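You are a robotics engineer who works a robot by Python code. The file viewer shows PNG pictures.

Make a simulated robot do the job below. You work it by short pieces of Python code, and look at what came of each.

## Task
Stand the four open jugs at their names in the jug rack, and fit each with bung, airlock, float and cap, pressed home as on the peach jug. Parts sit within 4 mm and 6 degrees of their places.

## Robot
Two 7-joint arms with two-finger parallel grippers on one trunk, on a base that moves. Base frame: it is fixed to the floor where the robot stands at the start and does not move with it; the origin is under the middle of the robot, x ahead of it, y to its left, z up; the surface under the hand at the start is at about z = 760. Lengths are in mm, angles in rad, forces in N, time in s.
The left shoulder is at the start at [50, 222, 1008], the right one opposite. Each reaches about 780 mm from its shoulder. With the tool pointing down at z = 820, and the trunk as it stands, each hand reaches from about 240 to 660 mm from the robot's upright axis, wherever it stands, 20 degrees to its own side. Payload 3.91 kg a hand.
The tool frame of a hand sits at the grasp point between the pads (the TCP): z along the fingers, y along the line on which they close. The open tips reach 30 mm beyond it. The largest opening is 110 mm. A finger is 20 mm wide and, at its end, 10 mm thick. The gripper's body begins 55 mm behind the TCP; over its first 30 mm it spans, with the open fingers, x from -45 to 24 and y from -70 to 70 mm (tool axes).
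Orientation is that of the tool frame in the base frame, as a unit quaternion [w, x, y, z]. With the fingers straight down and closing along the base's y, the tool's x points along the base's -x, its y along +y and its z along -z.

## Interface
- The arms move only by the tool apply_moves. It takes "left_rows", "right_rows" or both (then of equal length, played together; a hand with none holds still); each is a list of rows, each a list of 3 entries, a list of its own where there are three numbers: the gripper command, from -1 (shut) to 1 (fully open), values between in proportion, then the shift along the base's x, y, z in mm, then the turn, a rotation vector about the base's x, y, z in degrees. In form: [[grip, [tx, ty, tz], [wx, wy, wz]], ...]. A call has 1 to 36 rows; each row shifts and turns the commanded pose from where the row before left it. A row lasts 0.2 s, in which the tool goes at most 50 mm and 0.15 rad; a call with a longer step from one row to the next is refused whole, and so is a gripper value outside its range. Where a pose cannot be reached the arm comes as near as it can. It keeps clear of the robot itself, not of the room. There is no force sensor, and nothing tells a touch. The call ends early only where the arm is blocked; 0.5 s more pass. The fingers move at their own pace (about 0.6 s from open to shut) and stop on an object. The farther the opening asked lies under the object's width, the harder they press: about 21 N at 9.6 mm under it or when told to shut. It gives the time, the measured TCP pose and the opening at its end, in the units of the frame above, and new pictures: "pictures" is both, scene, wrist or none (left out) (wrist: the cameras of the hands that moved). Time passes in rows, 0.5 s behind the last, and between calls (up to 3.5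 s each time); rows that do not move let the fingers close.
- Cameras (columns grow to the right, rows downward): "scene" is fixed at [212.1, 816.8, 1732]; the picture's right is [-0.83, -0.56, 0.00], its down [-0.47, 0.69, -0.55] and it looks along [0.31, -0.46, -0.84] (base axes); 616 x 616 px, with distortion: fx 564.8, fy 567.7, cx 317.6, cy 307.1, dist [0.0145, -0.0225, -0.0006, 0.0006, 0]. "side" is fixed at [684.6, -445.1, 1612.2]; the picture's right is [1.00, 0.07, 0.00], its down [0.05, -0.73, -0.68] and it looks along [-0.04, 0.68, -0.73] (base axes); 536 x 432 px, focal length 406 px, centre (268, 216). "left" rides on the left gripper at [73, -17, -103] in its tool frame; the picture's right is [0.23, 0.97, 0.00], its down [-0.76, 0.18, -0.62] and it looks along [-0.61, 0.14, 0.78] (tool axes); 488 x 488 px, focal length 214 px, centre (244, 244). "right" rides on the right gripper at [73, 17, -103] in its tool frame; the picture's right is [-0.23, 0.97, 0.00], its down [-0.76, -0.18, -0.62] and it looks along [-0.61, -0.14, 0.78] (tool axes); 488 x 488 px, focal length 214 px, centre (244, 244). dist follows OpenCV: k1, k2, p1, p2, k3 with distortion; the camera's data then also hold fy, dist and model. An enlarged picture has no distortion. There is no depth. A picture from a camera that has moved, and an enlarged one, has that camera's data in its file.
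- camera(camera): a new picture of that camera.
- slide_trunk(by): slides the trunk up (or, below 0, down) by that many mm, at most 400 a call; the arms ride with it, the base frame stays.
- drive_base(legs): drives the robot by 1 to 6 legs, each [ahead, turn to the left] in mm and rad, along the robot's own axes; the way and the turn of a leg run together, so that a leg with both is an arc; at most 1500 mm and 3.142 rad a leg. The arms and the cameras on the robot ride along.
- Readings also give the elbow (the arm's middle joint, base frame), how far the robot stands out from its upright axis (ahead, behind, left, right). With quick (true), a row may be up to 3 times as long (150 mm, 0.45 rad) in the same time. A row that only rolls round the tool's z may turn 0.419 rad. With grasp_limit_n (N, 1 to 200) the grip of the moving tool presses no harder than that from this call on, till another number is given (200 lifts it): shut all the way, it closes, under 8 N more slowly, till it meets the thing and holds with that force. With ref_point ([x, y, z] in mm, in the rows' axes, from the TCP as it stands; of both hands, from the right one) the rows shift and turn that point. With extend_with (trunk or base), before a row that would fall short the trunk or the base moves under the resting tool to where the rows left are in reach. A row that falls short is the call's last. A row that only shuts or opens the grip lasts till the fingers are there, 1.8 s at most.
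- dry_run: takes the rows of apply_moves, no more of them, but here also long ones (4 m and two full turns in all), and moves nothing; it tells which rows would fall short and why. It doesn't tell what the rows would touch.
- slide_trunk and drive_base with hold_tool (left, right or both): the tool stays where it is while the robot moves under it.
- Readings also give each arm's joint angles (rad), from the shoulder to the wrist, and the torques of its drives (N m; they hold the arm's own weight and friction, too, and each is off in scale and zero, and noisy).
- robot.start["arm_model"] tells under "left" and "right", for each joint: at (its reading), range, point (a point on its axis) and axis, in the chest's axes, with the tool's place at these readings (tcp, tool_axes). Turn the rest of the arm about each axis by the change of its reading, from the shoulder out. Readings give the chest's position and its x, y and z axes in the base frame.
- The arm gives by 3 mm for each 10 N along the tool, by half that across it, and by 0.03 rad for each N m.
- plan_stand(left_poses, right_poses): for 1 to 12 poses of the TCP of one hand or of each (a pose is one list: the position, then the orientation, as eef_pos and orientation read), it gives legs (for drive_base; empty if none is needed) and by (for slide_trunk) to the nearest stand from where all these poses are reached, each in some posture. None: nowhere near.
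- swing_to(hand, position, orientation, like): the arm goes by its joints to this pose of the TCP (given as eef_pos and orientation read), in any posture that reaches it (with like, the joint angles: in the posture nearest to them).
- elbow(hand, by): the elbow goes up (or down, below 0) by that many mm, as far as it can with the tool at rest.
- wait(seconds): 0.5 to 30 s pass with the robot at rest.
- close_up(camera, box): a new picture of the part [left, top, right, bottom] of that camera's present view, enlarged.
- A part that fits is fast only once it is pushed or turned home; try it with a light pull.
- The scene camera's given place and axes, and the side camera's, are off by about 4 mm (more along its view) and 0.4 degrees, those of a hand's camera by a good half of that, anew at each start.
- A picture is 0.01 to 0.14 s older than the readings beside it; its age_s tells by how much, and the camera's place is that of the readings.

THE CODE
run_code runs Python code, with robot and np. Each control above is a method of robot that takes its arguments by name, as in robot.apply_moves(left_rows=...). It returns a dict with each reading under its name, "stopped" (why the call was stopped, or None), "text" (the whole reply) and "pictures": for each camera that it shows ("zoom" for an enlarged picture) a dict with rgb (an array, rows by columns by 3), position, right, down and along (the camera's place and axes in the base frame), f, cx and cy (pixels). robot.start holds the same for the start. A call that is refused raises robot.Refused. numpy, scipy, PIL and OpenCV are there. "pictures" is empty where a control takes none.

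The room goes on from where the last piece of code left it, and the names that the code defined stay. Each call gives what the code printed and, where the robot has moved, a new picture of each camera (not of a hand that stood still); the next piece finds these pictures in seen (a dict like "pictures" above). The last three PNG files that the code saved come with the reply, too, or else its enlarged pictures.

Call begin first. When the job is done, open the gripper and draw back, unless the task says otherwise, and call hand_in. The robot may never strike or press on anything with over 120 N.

Request:
begin()

```text
The code runs in /workdir/runs/start0.
clock: 0.0
left_eef_pos: [314.3, 449.5, 1029.9]
left_orientation: [0.0, 0.001, 1.0, 0.0]
left_opening: 109.9
left_joint angles: [0.201, 1.948, 0.195, 1.742, 2.026, -1.881, 0.243]
left_joint torques: [5.11, 13.18, 6.64, -2.63, -0.03, -0.19, 0.09]
left_elbow: [47.8, 497.5, 1124.7]
right_eef_pos: [405.0, 10.8, 1111.3]
right_orientation: [0.0, 0.0, 1.0, 0.0]
right_opening: 110.1
right_joint angles: [2.136, 0.075, -1.353, 1.138, 2.018, -2.011, 1.227]
right_joint torques: [14.33, 1.99, 3.38, -2.68, -0.08, 0.17, -0.18]
right_elbow: [300.5, -224.8, 1170.9]
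trunk travel left (down, up): [-250.0, 232.0]
robot x, y, heading: [-0.8, -0.6, 0.003]
stands out: [448.0, 293.0, 563.0, 293.0]
chest position: [0.5, 0.3, 1007.8]
chest axes: [[1.0, 0.0, 0.0], [0.0, 1.0, 0.0], [0.0, 0.0, 1.0]]
at 0 s; pictures: scene, right, left, side
```

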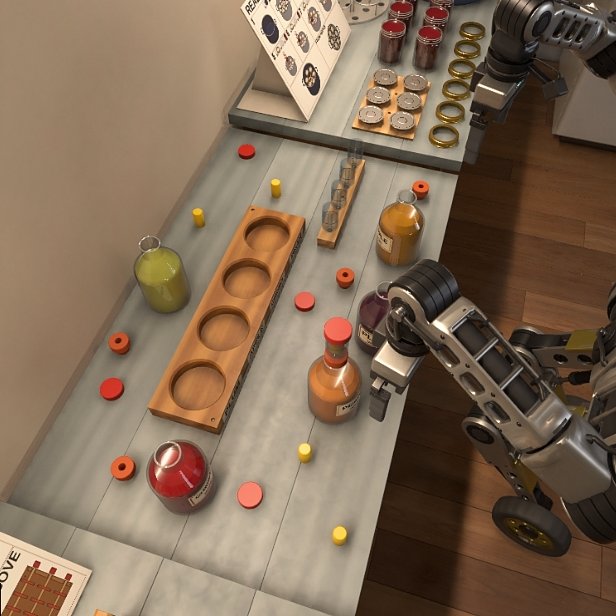

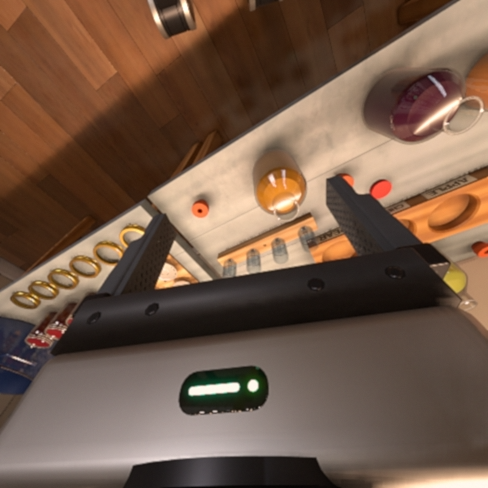

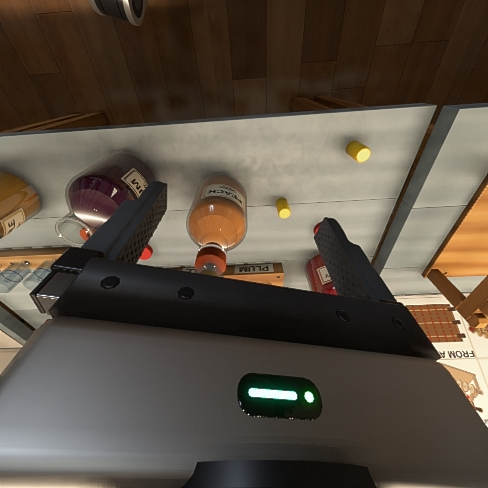

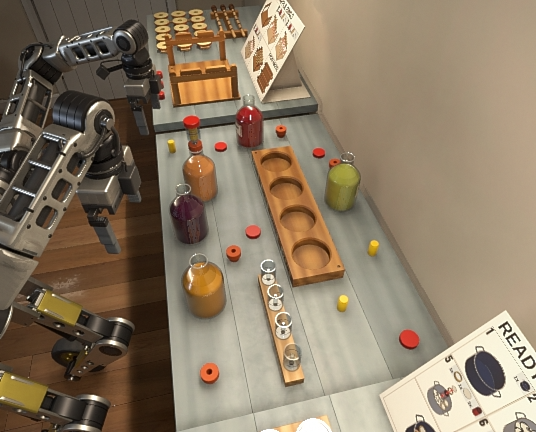

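```python
from PIL import Image
import cv2, json
print(robot.start.keys())
for k,v in robot.start['pictures'].items():
    print(k, {a:(b if a!='rgb' else b.shape) for a,b in v.items()})
print(robot.start['arm_model'])
def save(p,name):
    Image.fromarray(np.asarray(p['rgb']).astype(np.uint8)).save(name)
Z={}
def zoom(cam,box,name):
    r=robot.close_up(camera=cam,box=box)
    p=r['pictures']['zoom']
    Z[name]=p
    save(p,name+'.png')
    return p
p=zoom('scene',[280,300,410,430],'a')
print({a:(b if a!='rgb' else b.shape) for a,b in p.items()})
p=zoom('scene',[290,130,440,280],'b')
p=zoom('side',[150,100,260,210],'c')
```

```text
dict_keys(['stopped', 'text', 'clock', 'left_eef_pos', 'left_orientation', 'left_opening', 'left_joint angles', 'left_joint torques', 'left_elbow', 'right_eef_pos', 'right_orientation', 'right_opening', 'right_joint angles', 'right_joint torques', 'right_elbow', 'trunk travel left (down, up)', 'robot x, y, heading', 'stands out', 'chest position', 'chest axes', 'pictures', 'arm_model'])
scene {'position': array([ 212.1,  816.8, 1732. ]), 'right': array([-0.83  , -0.5578,  0.    ]), 'down': array([-0.4664,  0.6941, -0.5484]), 'along': array([ 0.3059, -0.4552, -0.8362]), 'f': 564.8, 'cx': 317.6, 'cy': 307.1, 'fy': 567.7, 'dist': array([ 0.0145, -0.0225, -0.0006,  0.0006,  0.    ]), 'model': 'radial', 'age_s': 0.04, 'rgb': (616, 616, 3)}
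right {'position': array([ 331. ,   27.5, 1214.7]), 'right': array([ 2.284e-01,  9.735e-01, -1.000e-04]), 'down': array([ 0.7611, -0.1785,  0.6236]), 'along': array([ 0.6071, -0.1426, -0.7817]), 'f': 214.2, 'cx': 244.0, 'cy': 244.0, 'age_s': 0.027, 'rgb': (488, 488, 3)}
left {'position': array([ 240.5,  433.1, 1133. ]), 'right': array([-2.276e-01,  9.738e-01,  5.000e-04]), 'down': array([0.7618, 0.1778, 0.623 ]), 'along': array([ 0.6066,  0.1422, -0.7822]), 'f': 214.2, 'cx': 244.0, 'cy': 244.0, 'age_s': 0.05, 'rgb': (488, 488, 3)}
side {'position': array([ 684.6, -445.1, 1612.2]), 'right': array([0.9978, 0.0657, 0.    ]), 'down': array([ 0.048 , -0.729 , -0.6828]), 'along': array([-0.0449,  0.6814, -0.7306]), 'f': 406.3, 'cx': 268.0, 'cy': 216.0, 'age_s': 0.027, 'rgb': (432, 536, 3)}
{'left': {'at': [0.20054, 1.94709, 0.19583, 1.74219, 2.02563, -1.88146, 0.24278], 'range': [[-1.15192, 2.96706], [-0.40143, 2.56563], [-2.56563, 2.56563], [0.03491, 2.51327], [-2.86234, 2.86234], [-2.00713, 2.00713], [-3.00197, 3.00197]], 'point': [[50.0, 157.8, 0.0], [50.0, 222.2, 0.0], [43.5, 305.3, 32.1], [46.7, 497.6, 114.6], [133.6, 494.6, 151.2], [314.6, 449.7, 211.0], [314.6, 449.7, 156.0]], 'axis': [[0.0, -1.0, 0.0], [0.98, 0.0, 0.1992], [0.0732, -0.9301, -0.3601], [0.3724, 0.3604, -0.8552], [-0.9241, 0.2291, -0.3058], [-0.2406, -0.9706, -0.0002], [-0.0001, -0.0002, 1.0]], 'slides': [False, False, False, False, False, False, False], 'tcp': [314.6, 449.7, 21.0], 'tool_axes': [[-1.0, 0.0001, -0.0001], [0.0001, 1.0, 0.0002], [0.0001, 0.0002, -1.0]]}, 'right': {'at': [2.13541, 0.0754, -1.35333, 1.13743, 2.01743, -2.00992, 1.22662], 'range': [[-1.15192, 2.96706], [-0.40143, 2.56563], [-2.56563, 2.56563], [0.03491, 2.51327], [-2.86234, 2.86234], [-2.00713, 2.00713], [-3.00197, 3.00197]], 'point':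 [[50.0, -157.8, 0.0], [50.0, -222.2, 0.0], [125.2, -229.0, 47.6], [299.6, -225.2, 163.2], [343.5, -156.2, 210.2], [403.3, 10.6, 293.5], [403.3, 10.6, 238.5]], 'axis': [[0.0, -1.0, 0.0], [0.5351, 0.0, -0.8448], [0.8424, -0.0754, 0.5336], [-0.5363, -0.2151, 0.8162], [0.3054, 0.852, 0.4252], [0.9413, -0.3376, 0.0002], [0.0002, -0.0001, -1.0]], 'slides': [False, False, False, False, False, False, False], 'tcp': [403.4, 10.6, 103.5], 'tool_axes': [[-1.0, 0.0001, -0.0002], [0.0001, 1.0, -0.0001], [0.0002, -0.0001, -1.0]]}}
{'position': array([ 212.1,  816.8, 1732. ]), 'right': array([-0.83  , -0.5578,  0.    ]), 'down': array([-0.4664,  0.6941, -0.5484]), 'along': array([ 0.3059, -0.4552, -0.8362]), 'f': 2677.5, 'cx': 178.0, 'cy': 34.8, 'age_s': 0.04, 'rgb': (616, 616, 3)}
at 0 s; pictures: a.png, b.png, c.png
```

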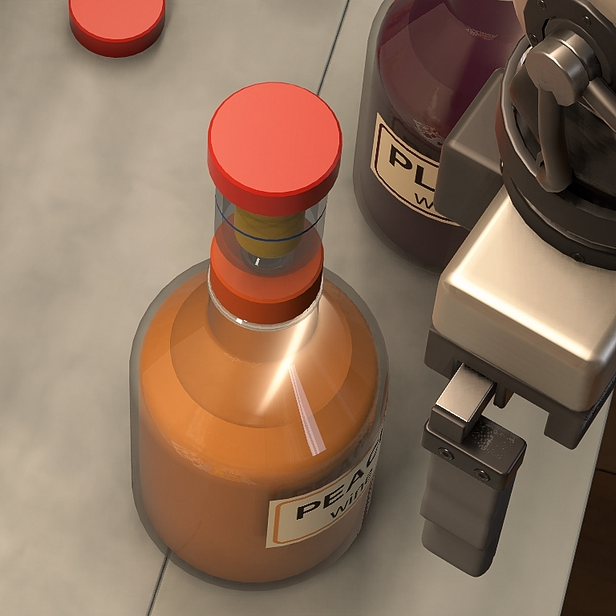

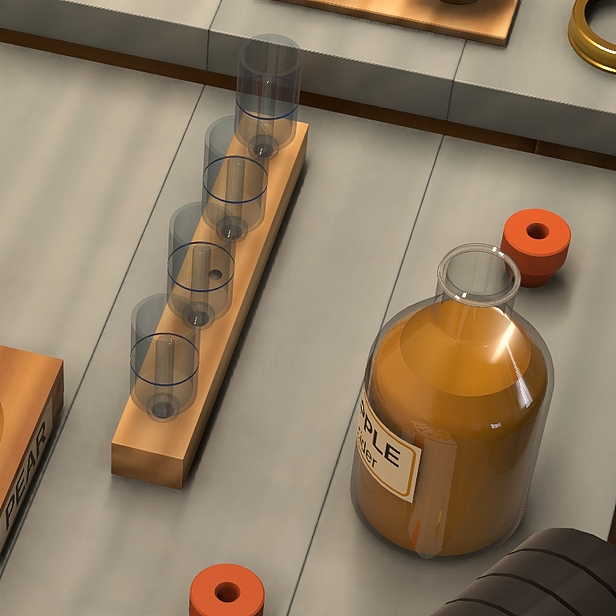

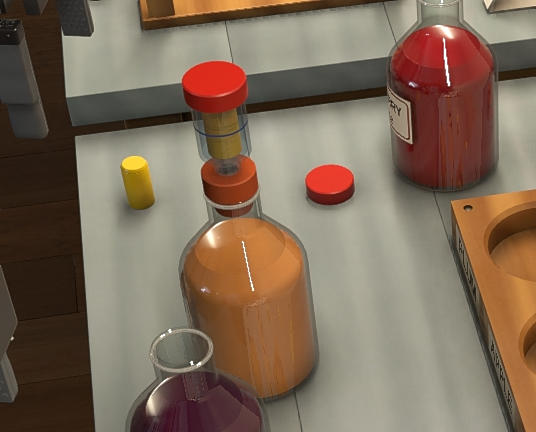

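```python
p=zoom('scene',[130,190,370,430],'a2')
p=zoom('scene',[70,320,270,520],'b2')
p=zoom('side',[230,130,390,290],'c2')
```

```text
at 0 s; pictures: a2.png, b2.png, c2.png
```

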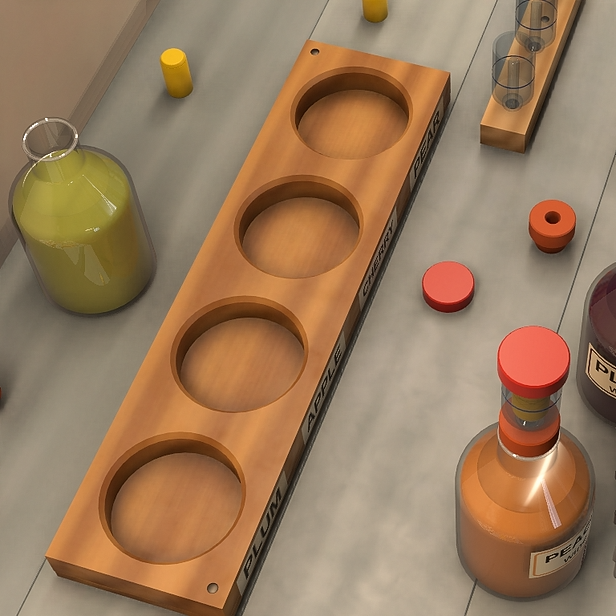

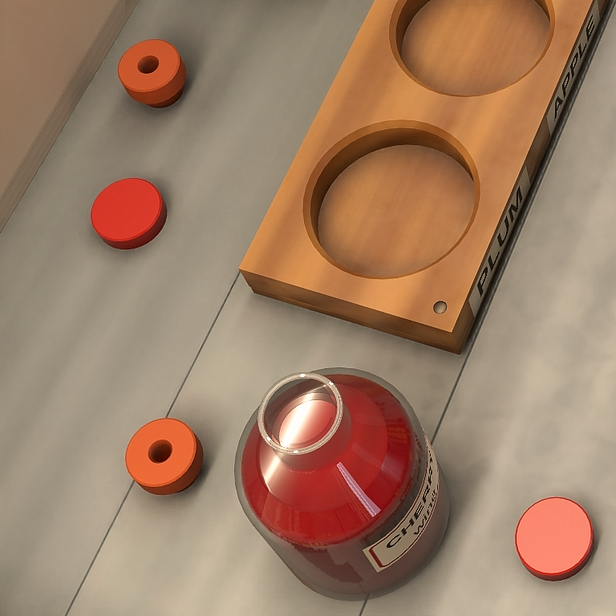

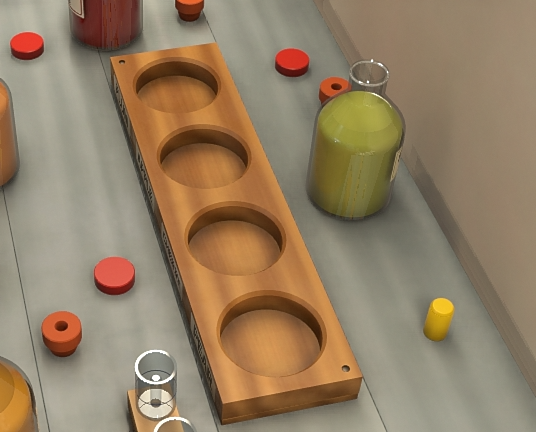

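```python
p=zoom('right',[300,130,488,318],'a3')
p=zoom('left',[160,160,340,340],'b3')
p=zoom('side',[230,250,370,390],'c3')
```

```text
at 0 s; pictures: a3.png, b3.png, c3.png
```

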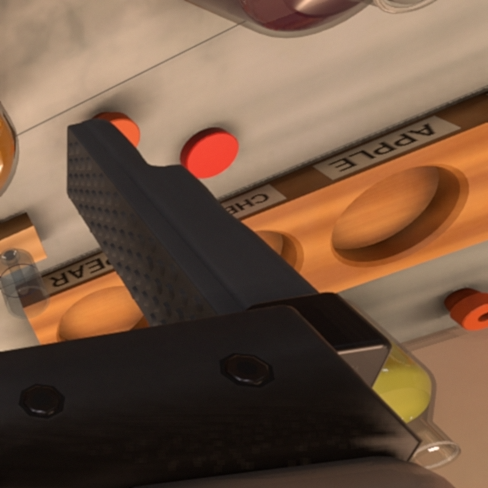

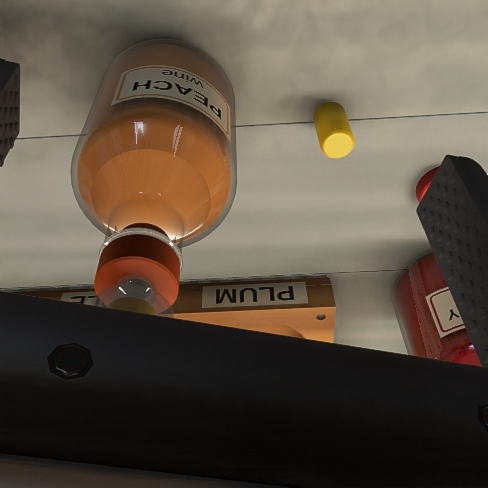

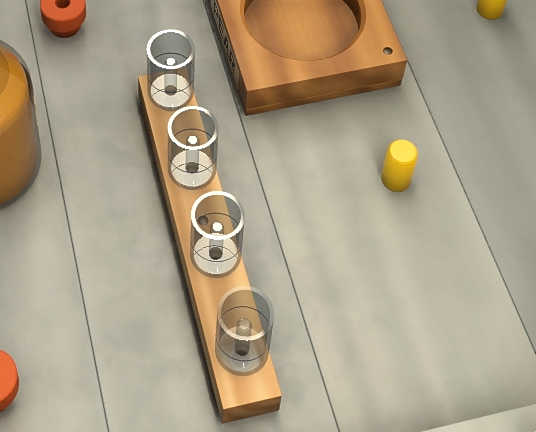

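```python
from scipy.spatial.transform import Rotation as Rot
from scipy.optimize import least_squares
np.set_printoptions(precision=1,suppress=True,linewidth=160)
def camR(p): return np.array([p['right'],p['down'],p['along']],float)
def ray(p,u,v):
    fy=p.get('fy',p['f'])
    x=(u-p['cx'])/p['f']; y=(v-p['cy'])/fy
    if 'dist' in p and p['dist'] is not None:
        K=np.array([[p['f'],0,p['cx']],[0,fy,p['cy']],[0,0,1]])
        x,y=cv2.undistortPoints(np.array([[[u,v]]],float),K,np.array(p['dist']))[0,0]
    d=camR(p).T@np.array([x,y,1.]); return np.array(p['position'],float),d/np.linalg.norm(d)
def onz(p,u,v,z):
    o,d=ray(p,u,v); return o+d*(z-o[2])/d[2]
def tri(*obs):
    A=np.zeros((3,3));b=np.zeros(3);rs=[]
    for p,u,v in obs:
        o,d=ray(p,u,v);M=np.eye(3)-np.outer(d,d);A+=M;b+=M@o;rs.append((o,M))
    X=np.linalg.solve(A,b)
    return X,[round(float(np.linalg.norm(M@(X-o))),1) for o,M in rs]
def proj(p,X):
    X=np.atleast_2d(X).astype(float)
    c=(X-p['position'])@camR(p).T
    x=c[:,0]/c[:,2];y=c[:,1]/c[:,2]
    if 'dist' in p and p['dist'] is not None:
        k1,k2,p1,p2,k3=p['dist'];r2=x*x+y*y;k=1+k1*r2+k2*r2**2+k3*r2**3
        x,y=x*k+2*p1*x*y+p2*(r2+2*x*x),y*k+p1*(r2+2*y*y)+2*p2*x*y
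    return np.stack([x*p['f']+p['cx'],y*p.get('fy',p['f'])+p['cy']],1)
S0=robot.start['pictures']['scene'];D0=robot.start['pictures']['side']
pts={'plumhole':((198,384),(275,161)),'applehole':((224,328),(286,186)),'cherryhole':((247,278),(297,218)),'pearhole':((267,234),(311,254)),
'cherry_m':((167,454),(249,100)),'pear_m':((150,244),(348,158)),'apple_m':((407,197),(198,259)),'plum_m':((384,287),(183,190)),'peachcap':((338,329),(191,120)),
'bung1':((122,466),(281,129)),'bung2':((119,341),(335,161)),'bung3':((345,275),(234,251)),'bung4':((421,187),(210,370)),
'cap1':((249,494),(221,145)),'cap2':((112,387),(319,151)),'cap3':((305,300),(253,231)),'cap4':((246,150),(409,337)),
'fl1':((339,533),(171,142)),'fl3':((198,212),(374,243)),'fl4':((275,183),(343,298)),'air4':((355,145),(294,351)),'air1':((329,208),(268,265))}
for k,(a,b) in pts.items(): print(k,*tri((S0,*a),(D0,*b)))
print('fl2',onz(S0,305,448,792))
print('edge',onz(S0,460,172,760),onz(S0,358,612,760),onz(S0,228,126,760),onz(S0,10,498,760))
```

```text
plumhole [642.8 564.4 789. ] [2.6, 2.6]
applehole [679.9 446.2 791.1] [0.5, 0.5]
cherryhole [716.7 323.9 786.7] [2.4, 2.4]
pearhole [755.  203.6 783.1] [2.6, 2.6]
cherry_m [549.4 710.1 915.2] [2.1, 2.1]
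pear_m [844.5 431.6 917.9] [1.3, 1.3]
apple_m [504.3  64.8 922.7] [1.7, 1.7]
plum_m [430.8 274.4 921.9] [4.6, 4.6]
peachcap [ 427.4  440.5 1013.2] [1.0, 1.0]
bung1 [653.8 750.7 781.4] [2.6, 2.6]
bung2 [831.7 579.6 785.8] [0.6, 0.6]
bung3 [555.3 200.8 781.5] [1.6, 1.6]
bung4 [ 544.1 -112.3  781.5] [1.6, 1.6]
cap1 [451.8 665.2 765.5] [1.0, 1.0]
cap2 [784.3 653.1 766.4] [0.9, 0.9]
cap3 [596.3 288.7 762.6] [1.8, 1.8]
cap4 [974.6  -0.1 761.3] [2.4, 2.4]
fl1 [290.4 637.4 790.7] [1.4, 1.4]
fl3 [917.5 243.9 791.1] [1.6, 1.6]
fl4 [828.1  73.8 789.5] [2.5, 2.5]
air4 [713.9 -87.5 841.1] [1.3, 1.3]
air1 [651.  114.7 847.7] [3.5, 3.5]
fl2 [413.9 555.2 792. ]
edge [ 498.3 -230.   760. ] [209.2 711.3 760. ] [1072.9  -46.8  760. ] [784.4 894.6 760. ]
at 0 s; pictures: none, as the robot has not moved
```

```python
p=zoom('scene',[316,280,616,580],'a4')
p=zoom('side',[0,132,300,432],'b4')
p=zoom('left',[0,0,488,244],'c4')
TH=np.radians(17.1)
U=np.array([np.cos(TH),np.sin(TH),0]);V=np.array([-np.sin(TH),np.cos(TH),0]);ZZ=np.array([0,0,1.])
def Rtool(yaw,tilt):
    # yaw (deg, base): heading in which the tool leans; tilt (deg): 0 fingers down, 90 level; camera on the robot's side when down...
    return Rot.from_euler('z',yaw,degrees=True)*Rot.from_euler('y',-tilt,degrees=True)*Rot.from_quat([0,1,0,0])
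def q(R):
    x,y,z,w=R.as_quat();return [float(w),float(x),float(y),float(z)]
def Rq(qq): return Rot.from_quat([qq[1],qq[2],qq[3],qq[0]])
print(Rtool(0,0).as_matrix(),Rtool(0,90).as_matrix())
for nm,P in [('bung2',[832,580,780]),('cap4',[975,0,770]),('applehole',[680,446,1020]),('pearhole',[755,204,1020])]:
    for h in ['left','right']:
        for t in [0,30]:
            try:
                r=robot.plan_stand(**{h+'_poses':[P+q(Rtool(17,t))]})
                print(nm,h,t,r['text'])
            except Exception as e: print(e)
```

```text
[[-1.  0.  0.]
 [ 0.  1.  0.]
 [ 0.  0. -1.]] [[-0.  0.  1.]
 [ 0.  1.  0.]
 [-1.  0. -0.]]
bung2 left 0 legs: [[0.0, 0.983], [270.4, 0.0], [0.0, -2.03]]
by: 0.0
bung2 left 30 legs: [[0.0, 0.983], [270.4, 0.0], [0.0, -1.506]]
by: 0.0
bung2 right 0 legs: [[0.0, 0.983], [270.4, 0.0], [0.0, 0.588]]
by: 0.0
bung2 right 30 legs: [[0.0, 0.983], [270.4, 0.0], [0.0, 0.588]]
by: 0.0
cap4 left 0 legs: [[225.0, 0.0], [0.0, -1.047]]
by: 0.0
cap4 left 30 legs: [[225.0, 0.0], [0.0, -1.047]]
by: 0.0
cap4 right 0 legs: [[225.0, 0.0], [0.0, 1.571]]
by: -200.0
cap4 right 30 legs: [[0.0, 0.321], [237.2, 0.0], [0.0, 0.202]]
by: 0.0
applehole left 0 legs: [[0.0, 0.321], [237.2, 0.0], [0.0, -0.321]]
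by: 100.0
applehole left 30 legs: [[150.0, 0.0]]
by: 0.0
applehole right 0 legs: [[0.0, 0.983], [270.4, 0.0], [0.0, 0.065]]
by: 0.0
applehole right 30 legs: [[0.0, 1.107], [335.4, 0.0], [0.0, -0.845]]
by: 100.0
pearhole left 0 legs: [[225.0, 0.0], [0.0, -0.262]]
by: 0.0
pearhole left 30 legs: [[225.0, 0.0]]
by: 0.0
pearhole right 0 legs: [[0.0, 0.785], [318.2, 0.0], [0.0, -0.524]]
by: 100.0
pearhole right 30 legs: [[0.0, 0.588], [270.4, 0.0], [0.0, -0.326]]
by: 0.0
at 0 s; pictures: scene, side, a4.png, b4.png, c4.png
```

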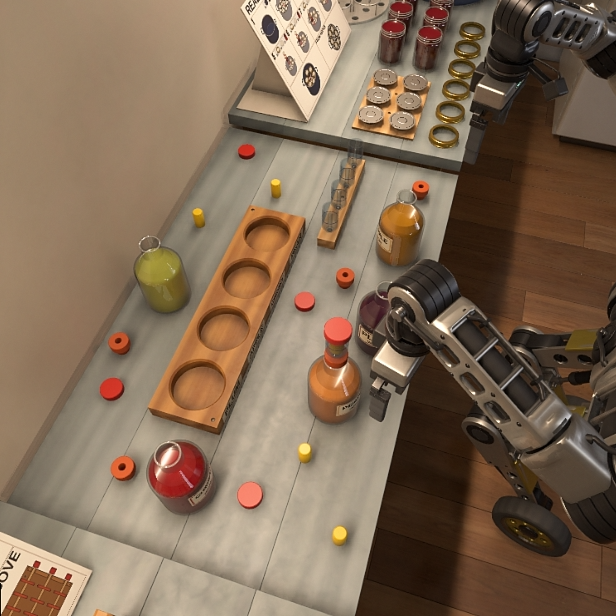

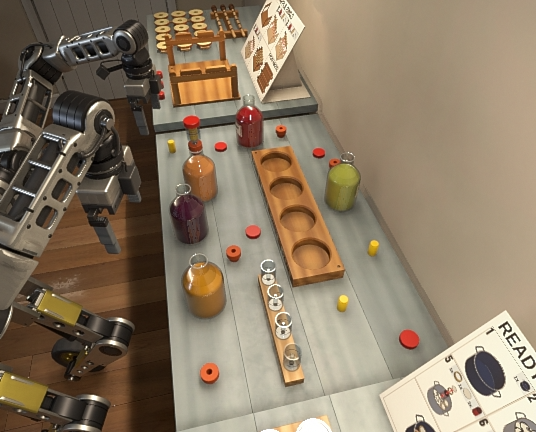

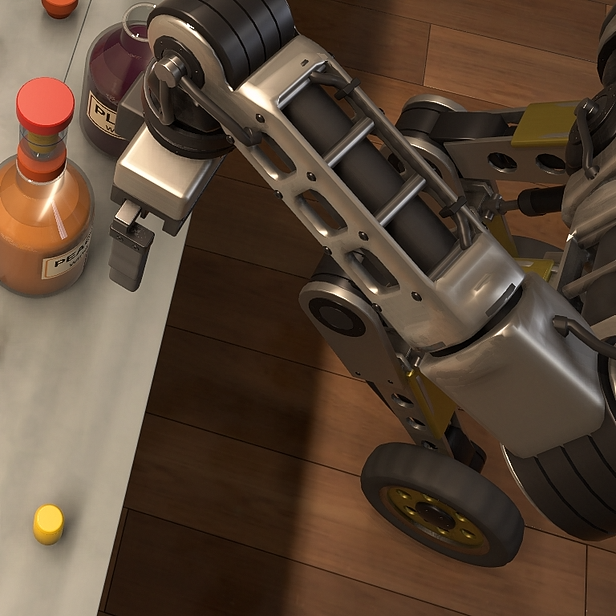

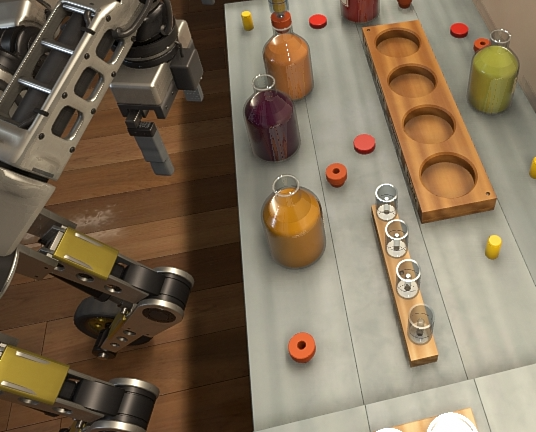

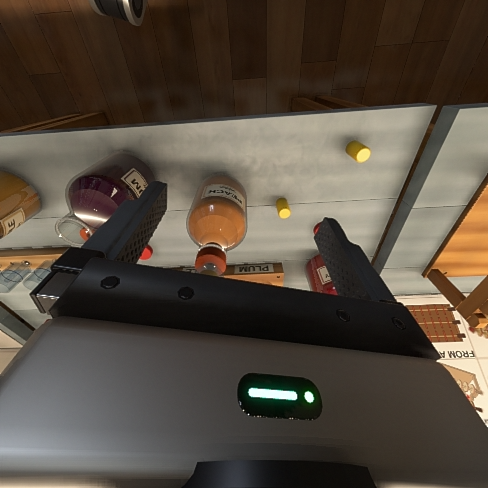

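```python
def uv(X): X=np.asarray(X,float); return np.array([X[0]*U[0]+X[1]*U[1],X[0]*V[0]+X[1]*V[1]]+list(X[2:]))
def xy(u,v,z=None):
    P=U*u+V*v
    if z is None: return P[:2]
    P[2]=z;return P
def legs_end(legs,st=(0,0,0)):
    x,y,h=st
    for a,t in legs:
        if abs(t)<1e-9: x+=a*np.cos(h);y+=a*np.sin(h)
        else:
            x+=a/t*(np.sin(h+t)-np.sin(h));y+=-a/t*(np.cos(h+t)-np.cos(h));h+=t
    return x,y,h
for u in [900,1000,1100,1200]:
  for v in [-500,-250,100,500,700]:
    r=robot.plan_stand(left_poses=[list(xy(u,v,900))+q(Rtool(17,0))])
    if r.get('legs') is None: print(u,v,r['text']);continue
    e=legs_end(r['legs']);print(u,v,uv(e[:2]),round(np.degrees(e[2])),r['by'])
L0=robot.start['pictures']['left'];R0=robot.start['pictures']['right']
print(uv(onz(L0,292,98,0)),uv(onz(L0,105,113,0)),uv(onz(R0,215,130,0)),uv(onz(R0,195,142,0)))
print('table corners',uv(onz(L0,436,104,760)),uv(onz(R0,148,194,760)))
print('knee',uv(tri((S0,524,343),(D0,97,327))[0]))
```

```text
900 -500 [ 303.9 -799.3] -30 -100.0
900 -250 [215.1 -66.2] -60 100.0
900 100 [209.5 171. ] -60 100.0
900 500 [181.7 336.5] -30 100.0
900 700 [192.4 882.4] -60 100.0
1000 -500 legs: None
by: None
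1000 -250 legs: None
by: None
1000 100 legs: None
by: None
1000 500 legs: None
by: None
1000 700 legs: None
by: None
1100 -500 legs: None
by: None
1100 -250 legs: None
by: None
1100 100 legs: None
by: None
1100 500 legs: None
by: None
1100 700 legs: None
by: None
1200 -500 legs: None
by: None
1200 -250 legs: None
by: None
1200 100 legs: None
by: None
1200 500 legs: None
by: None
1200 700 legs: None
by: None
[455.9 547.9   0. ] [ 454.3 -296.3    0. ] [ 445.3 -313.     0. ] [ 438.8 -436.5    0. ]
table corners [411.6 621.6 760. ] [ 400.3 -370.   760. ]
knee [192.1 -15.6 625.9]
at 0 s; pictures: scene, side
```

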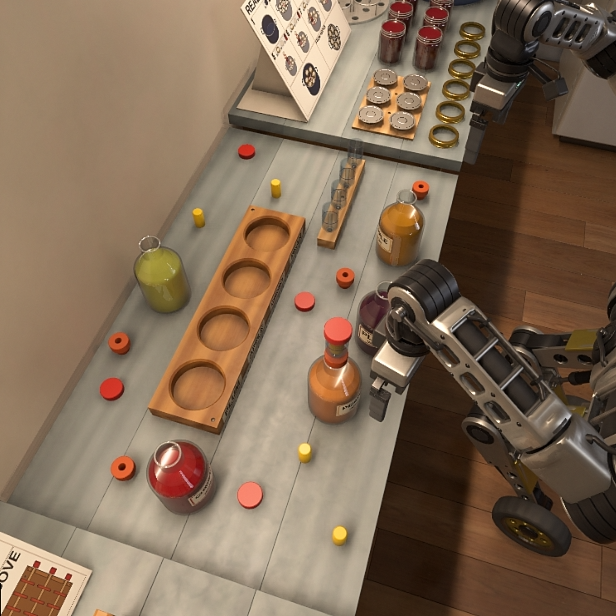

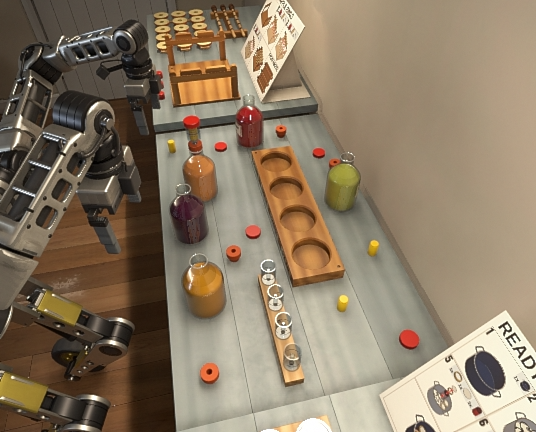

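```python
print('knee L',tri((S0,478,428),(D0,92,335)))
print('knee R',tri((S0,526,342),(D0,78,420)))
r=robot.slide_trunk(by=150)
print(r['text'])
```

```text
knee L (array([130. , 141.2, 402.5]), [47.8, 47.8])
knee R (array([ 156.9, -124.4,  418.7]), [14.0, 14.0])
clock: 2.4
left_eef_pos: [313.3, 450.0, 1179.4]
left_orientation: [0.0, 0.001, 1.0, 0.0]
left_opening: 109.9
left_joint angles: [0.199, 1.953, 0.201, 1.737, 2.032, -1.885, 0.239]
left_joint torques: [5.19, 13.64, 6.89, -3.18, 0.0, -0.26, 0.04]
left_elbow: [46.2, 496.4, 1270.8]
right_eef_pos: [402.8, 10.8, 1260.6]
right_orientation: [0.0, 0.0, 1.0, 0.0]
right_opening: 110.1
right_joint angles: [2.142, 0.073, -1.354, 1.129, 2.021, -2.012, 1.223]
right_joint torques: [15.32, 1.53, 3.44, -2.77, -0.08, 0.1, -0.19]
right_elbow: [300.0, -224.1, 1321.7]
trunk travel left (down, up): [-400.0, 82.0]
robot x, y, heading: [-0.8, -0.6, 0.003]
stands out: [448.0, 293.0, 562.0, 293.0]
chest position: [0.4, -0.2, 1155.4]
chest axes: [[1.0, 0.0, 0.0], [0.0, 1.0, 0.0], [0.0, 0.0, 1.0]]
at 2 s; pictures: scene, right, left, side
```

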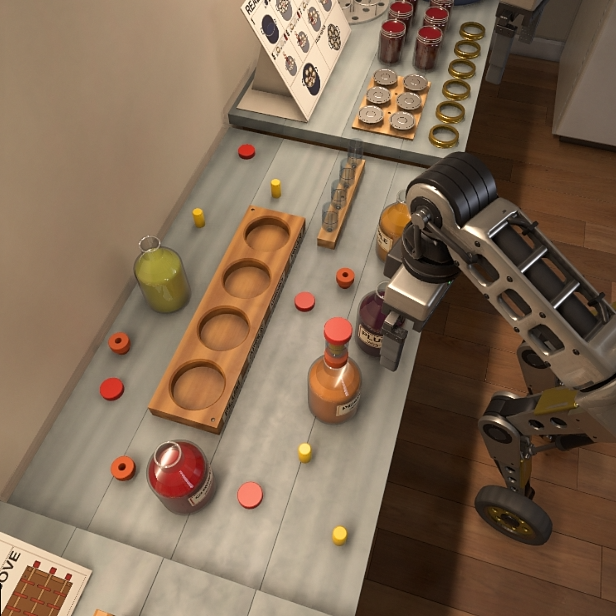

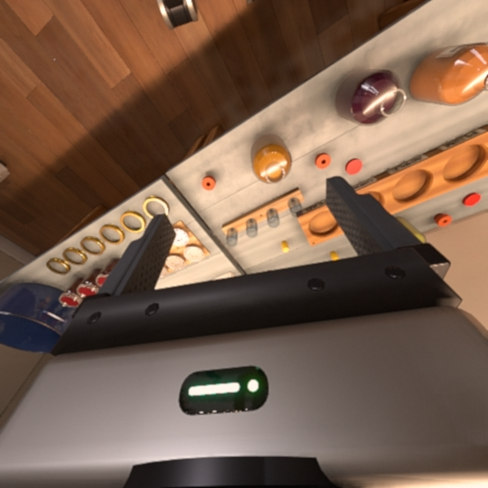

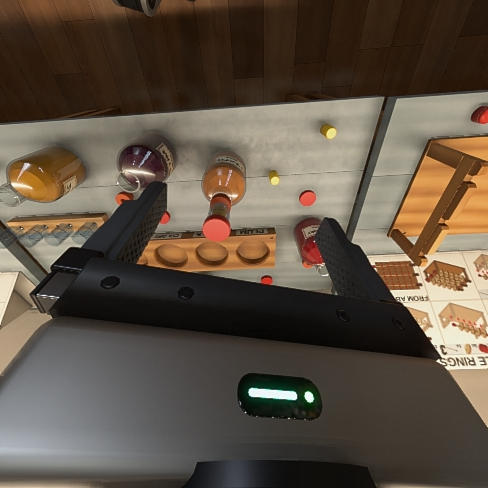

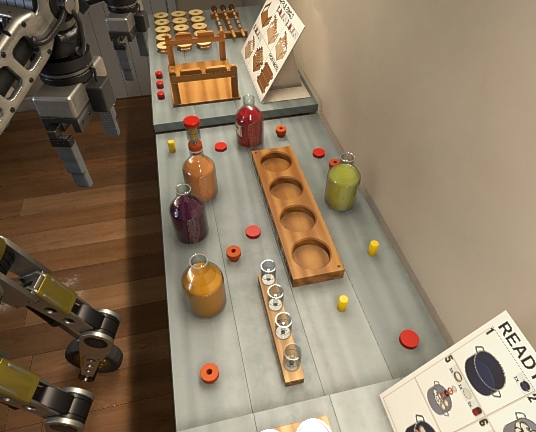

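```python
import pickle
def zoom_at(cam,X,half=None,name=None,base=None):
    p=base or {'scene':S0,'side':D0}.get(cam)
    if p is None: p=robot.camera(camera=cam)['pictures'][cam]
    H,W=p['rgb'].shape[:2]
    c=proj(p,X)[0]
    hw=half or W/12; hh=hw*H/W
    cx=np.clip(c[0],hw,W-hw);cy=np.clip(c[1],hh,H-hh)
    box=[int(round(cx-hw)),int(round(cy-hh)),int(round(cx+hw)),int(round(cy+hh))]
    z=robot.close_up(camera=cam,box=box)['pictures']['zoom']
    z['cam']=cam
    if name: Z[name]=z
    return z
def montage(ims,name,cols=None,scale=1.0):
    ims=[np.asarray(i['rgb'] if isinstance(i,dict) else i).astype(np.uint8) for i in ims]
    if scale!=1: ims=[cv2.resize(i,None,fx=scale,fy=scale,interpolation=cv2.INTER_AREA if scale<1 else cv2.INTER_CUBIC) for i in ims]
    cols=cols or len(ims);rows=-(-len(ims)//cols)
    h=max(i.shape[0] for i in ims);w=max(i.shape[1] for i in ims)
    M=np.zeros((rows*h,cols*w,3),np.uint8)
    for k,i in enumerate(ims): M[k//cols*h:k//cols*h+i.shape[0],k%cols*w:k%cols*w+i.shape[1]]=i
    Image.fromarray(M).save(name)
P0={k:tri((S0,*a),(D0,*b))[0] for k,(a,b) in pts.items()}
P0['fl2']=onz(S0,305,448,792)
P0['air2']=P0['air1']+(P0['air4']-P0['air1'])/3;P0['air3']=P0['air1']+(P0['air4']-P0['air1'])*2/3
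for k,X in P0.items():
    for cam in ['scene','side']:
        zoom_at(cam,X-[0,0,10],name=f'{cam}0_{k}')
a=zoom_at('scene',P0['peachcap']-[0,0,50],name='scene0_peach');b=zoom_at('side',P0['peachcap']-[0,0,50],name='side0_peach')
montage([a,b],'m1.png',scale=1.4)
montage([Z[f'side0_{k}'] for k in ['bung1','bung3','bung4','cap4','fl4','fl1']],'m2.png',cols=3)
montage([Z[f'scene0_{k}'] for k in ['air1','air4','pear_m']]+[Z[f'side0_{k}'] for k in ['air1','air4','pear_m']],'m3.png',cols=3)
```

```text
at 2 s; pictures: m1.png, m2.png, m3.png
```

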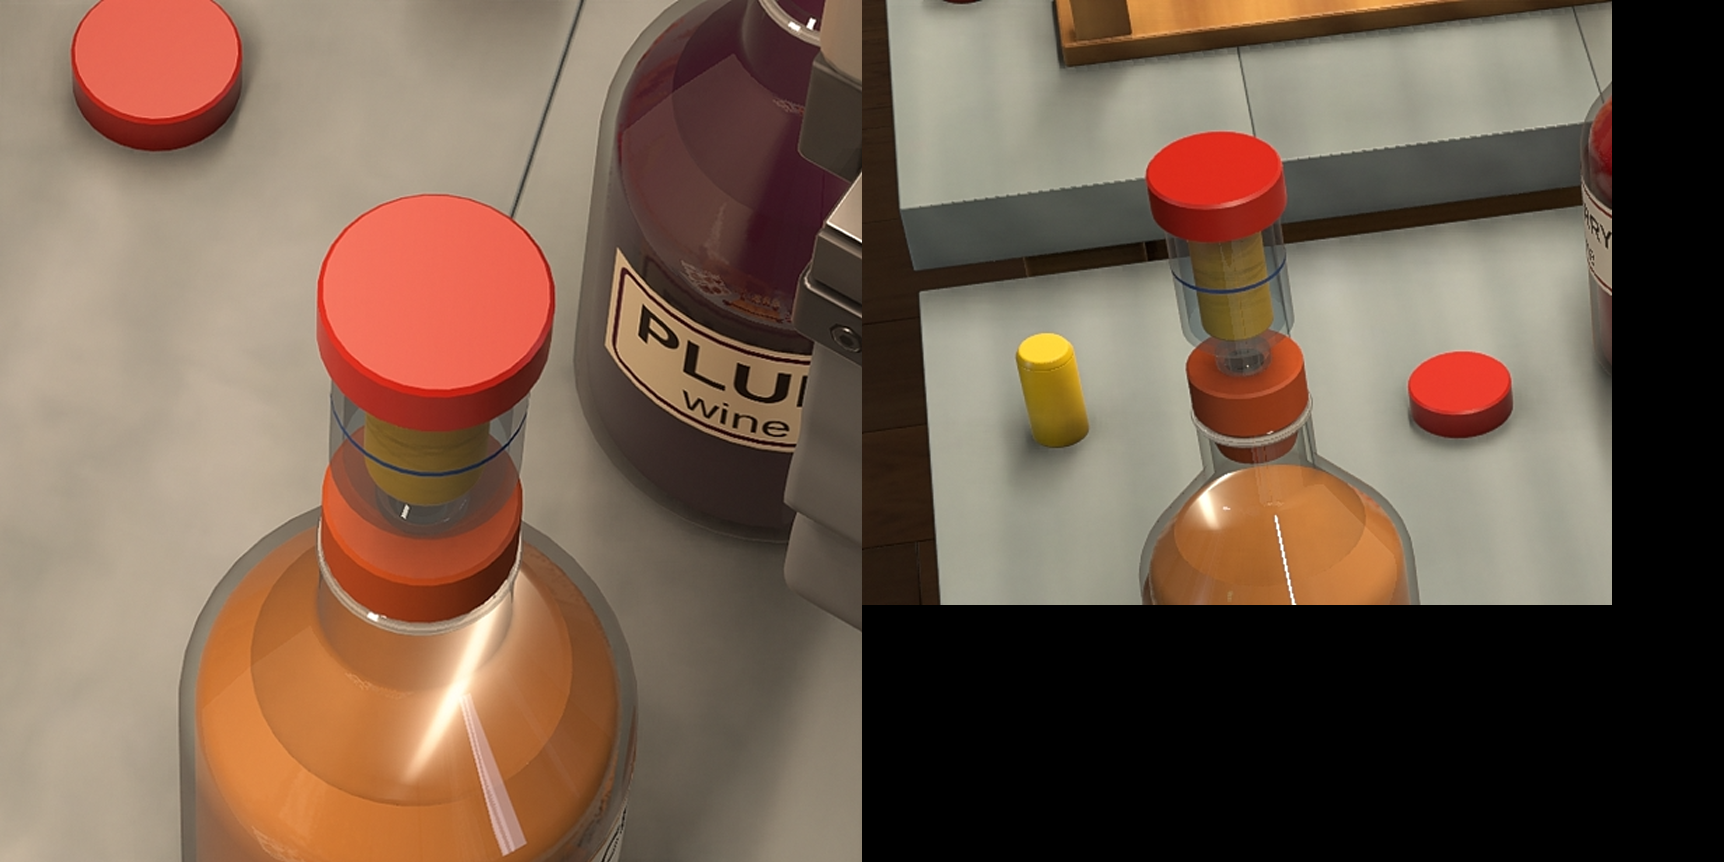

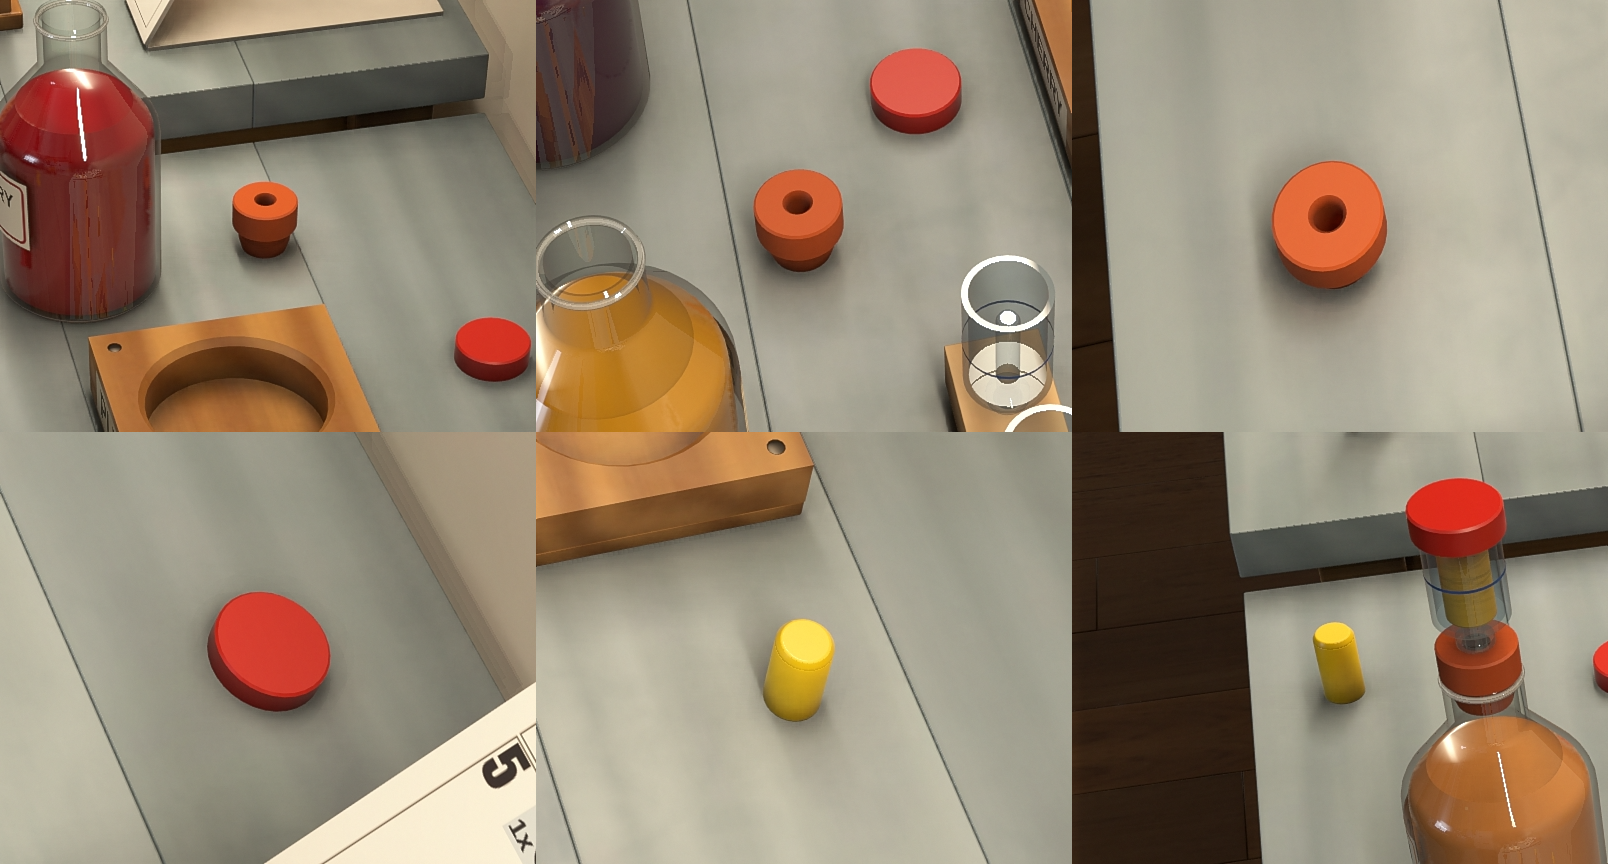

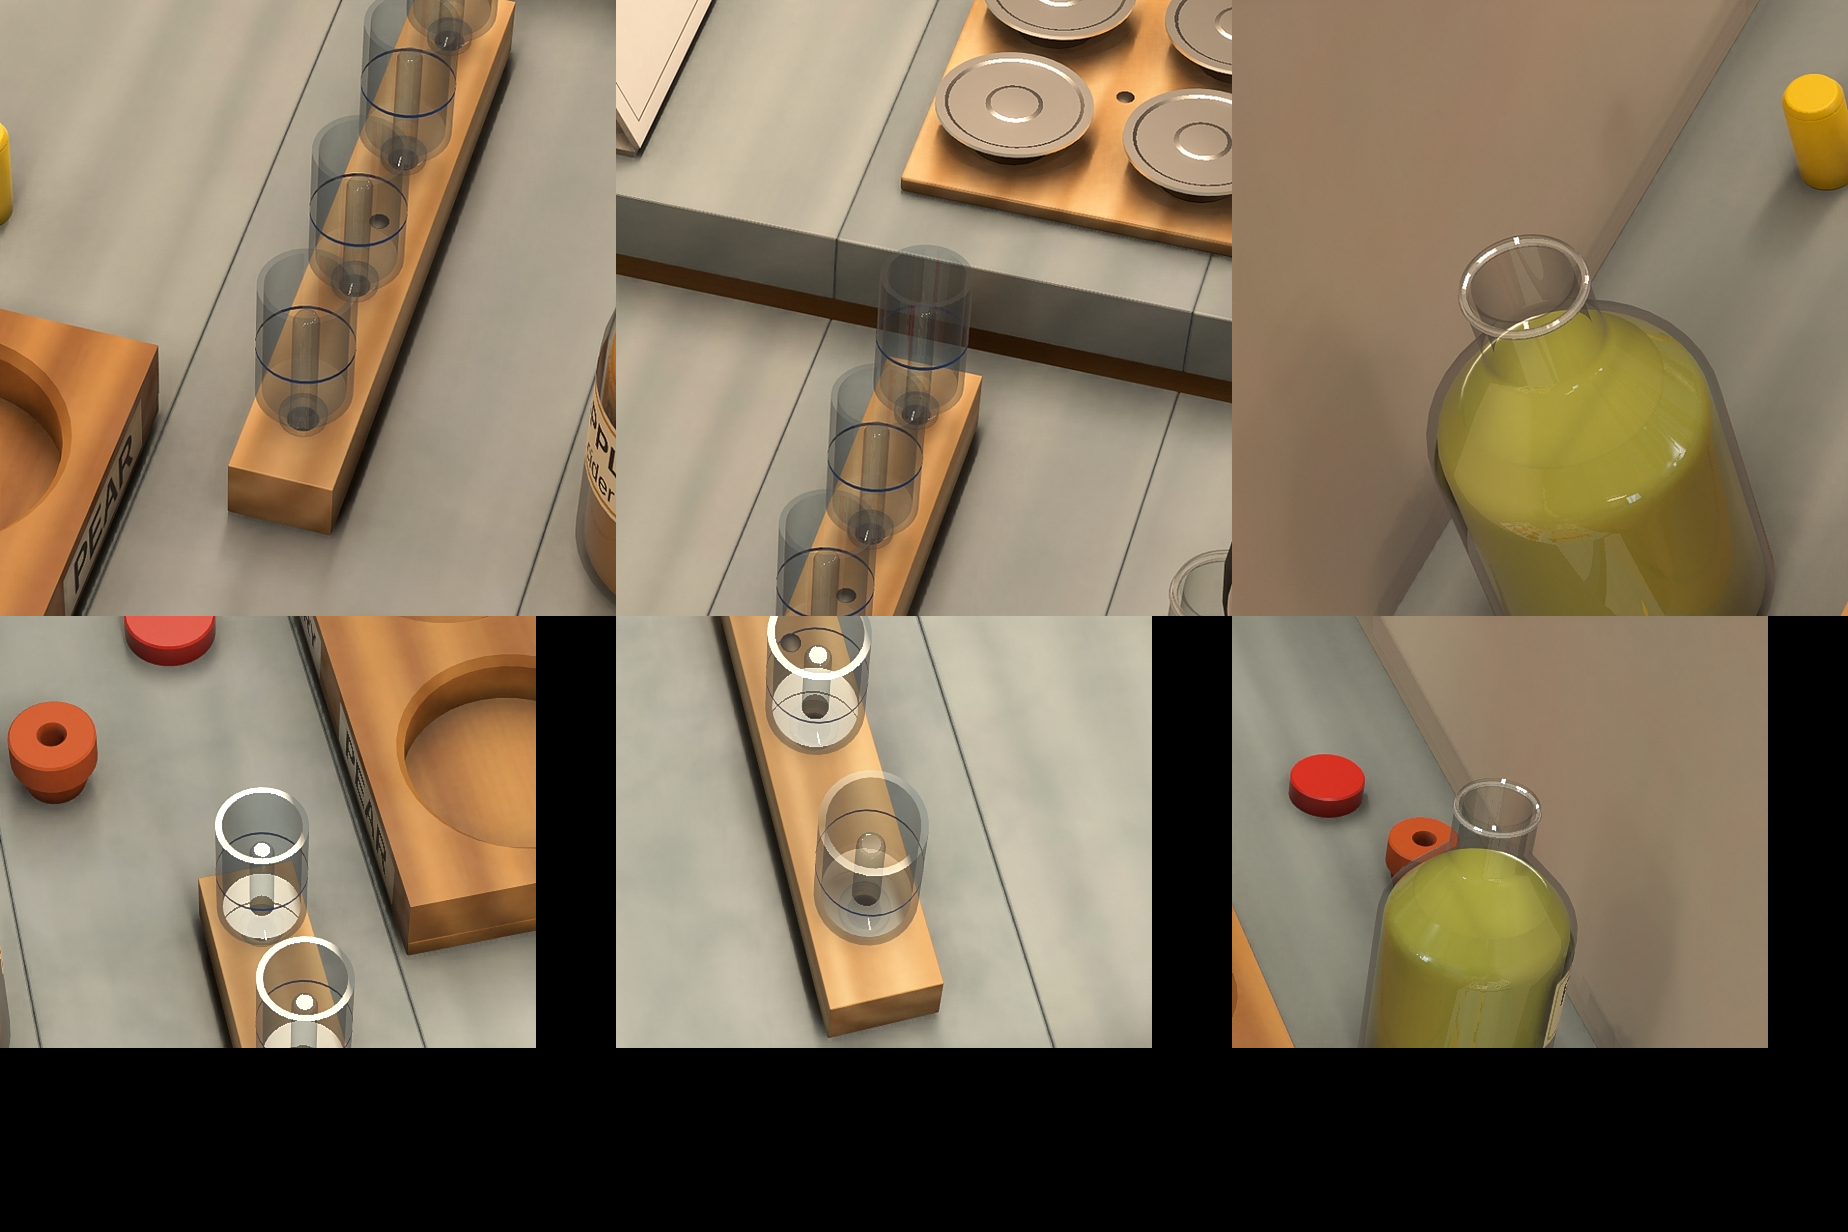

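```python
T=xy(245,150);a=np.arctan2(T[1],T[0]);d=np.hypot(*T)
r=robot.drive_base(legs=[[0,float(a)],[float(d),0],[0,float(TH-a)]])
print(r['text']);print(uv(r['robot x, y, heading'][:2]))
```

```text
clock: 8.4
left_eef_pos: [44.4, 745.2, 1180.6]
left_orientation: [0.0, -0.422, 0.907, 0.0]
left_opening: 109.9
left_joint angles: [0.195, 1.955, 0.202, 1.735, 2.032, -1.885, 0.239]
left_joint torques: [5.37, 13.6, 6.35, -2.82, -0.03, -0.2, 0.1]
left_elbow: [-163.0, 570.5, 1274.2]
right_eef_pos: [437.4, 530.3, 1262.0]
right_orientation: [0.0, -0.423, 0.906, 0.0]
right_opening: 110.1
right_joint angles: [2.142, 0.072, -1.354, 1.126, 2.021, -2.014, 1.222]
right_joint torques: [15.01, 1.99, 3.1, -3.02, -0.12, 0.14, -0.16]
right_elbow: [550.5, 300.2, 1319.4]
trunk travel left (down, up): [-397.0, 85.0]
robot x, y, heading: [185.4, 215.8, 0.87]
stands out: [447.0, 293.0, 562.0, 293.0]
chest position: [186.7, 215.6, 1154.2]
chest axes: [[0.6435, 0.7654, 0.0008], [-0.7654, 0.6435, 0.0001], [-0.0005, -0.0007, 1.0]]
stopped in leg 3: the robot was blocked; the commanded pose is now the measured one
[240.7 151.7]
at 8 s; pictures: scene, right, left, side
```

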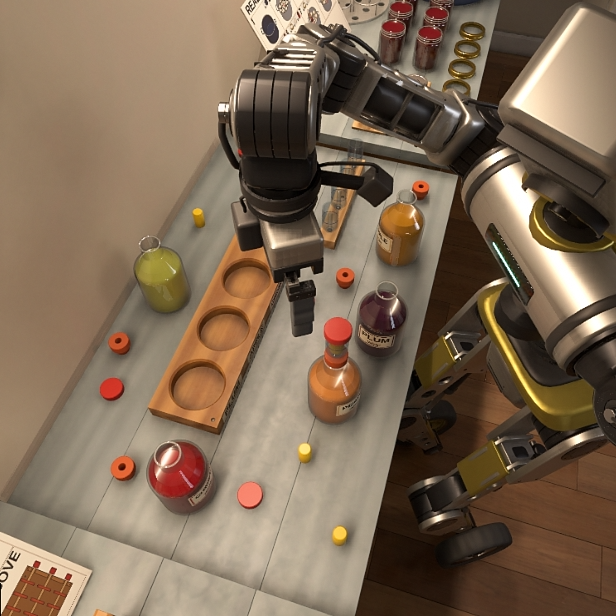

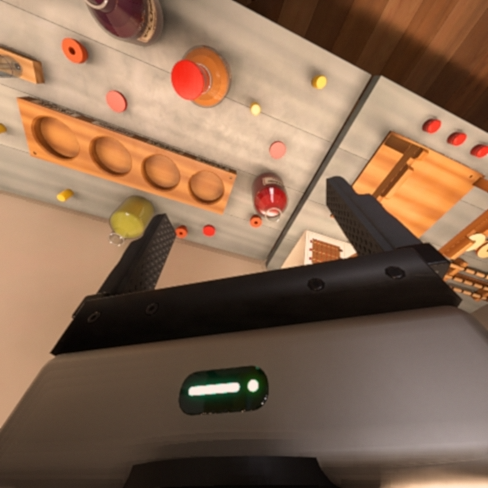

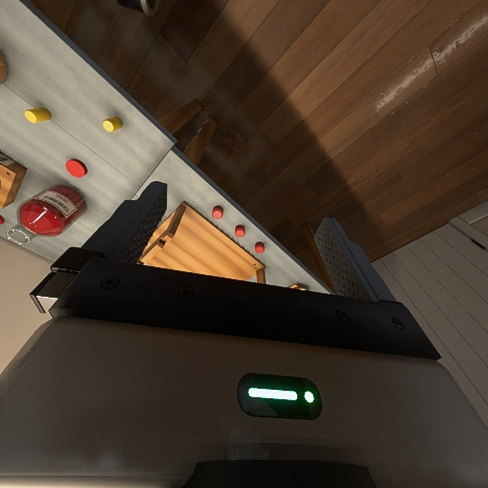

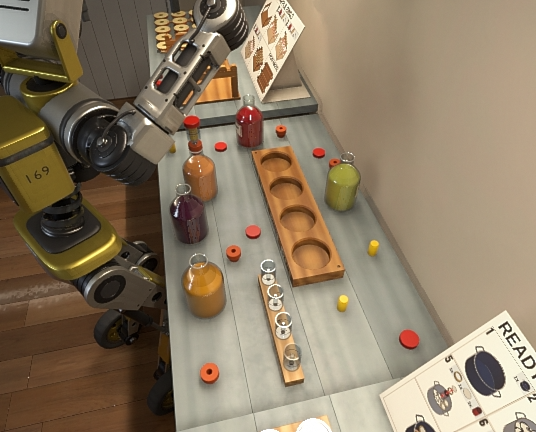

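```python
p=zoom('scene',[380,260,600,480],'a5')
p=zoom('side',[0,190,260,400],'b5')
```

```text
at 8 s; pictures: a5.png, b5.png
```

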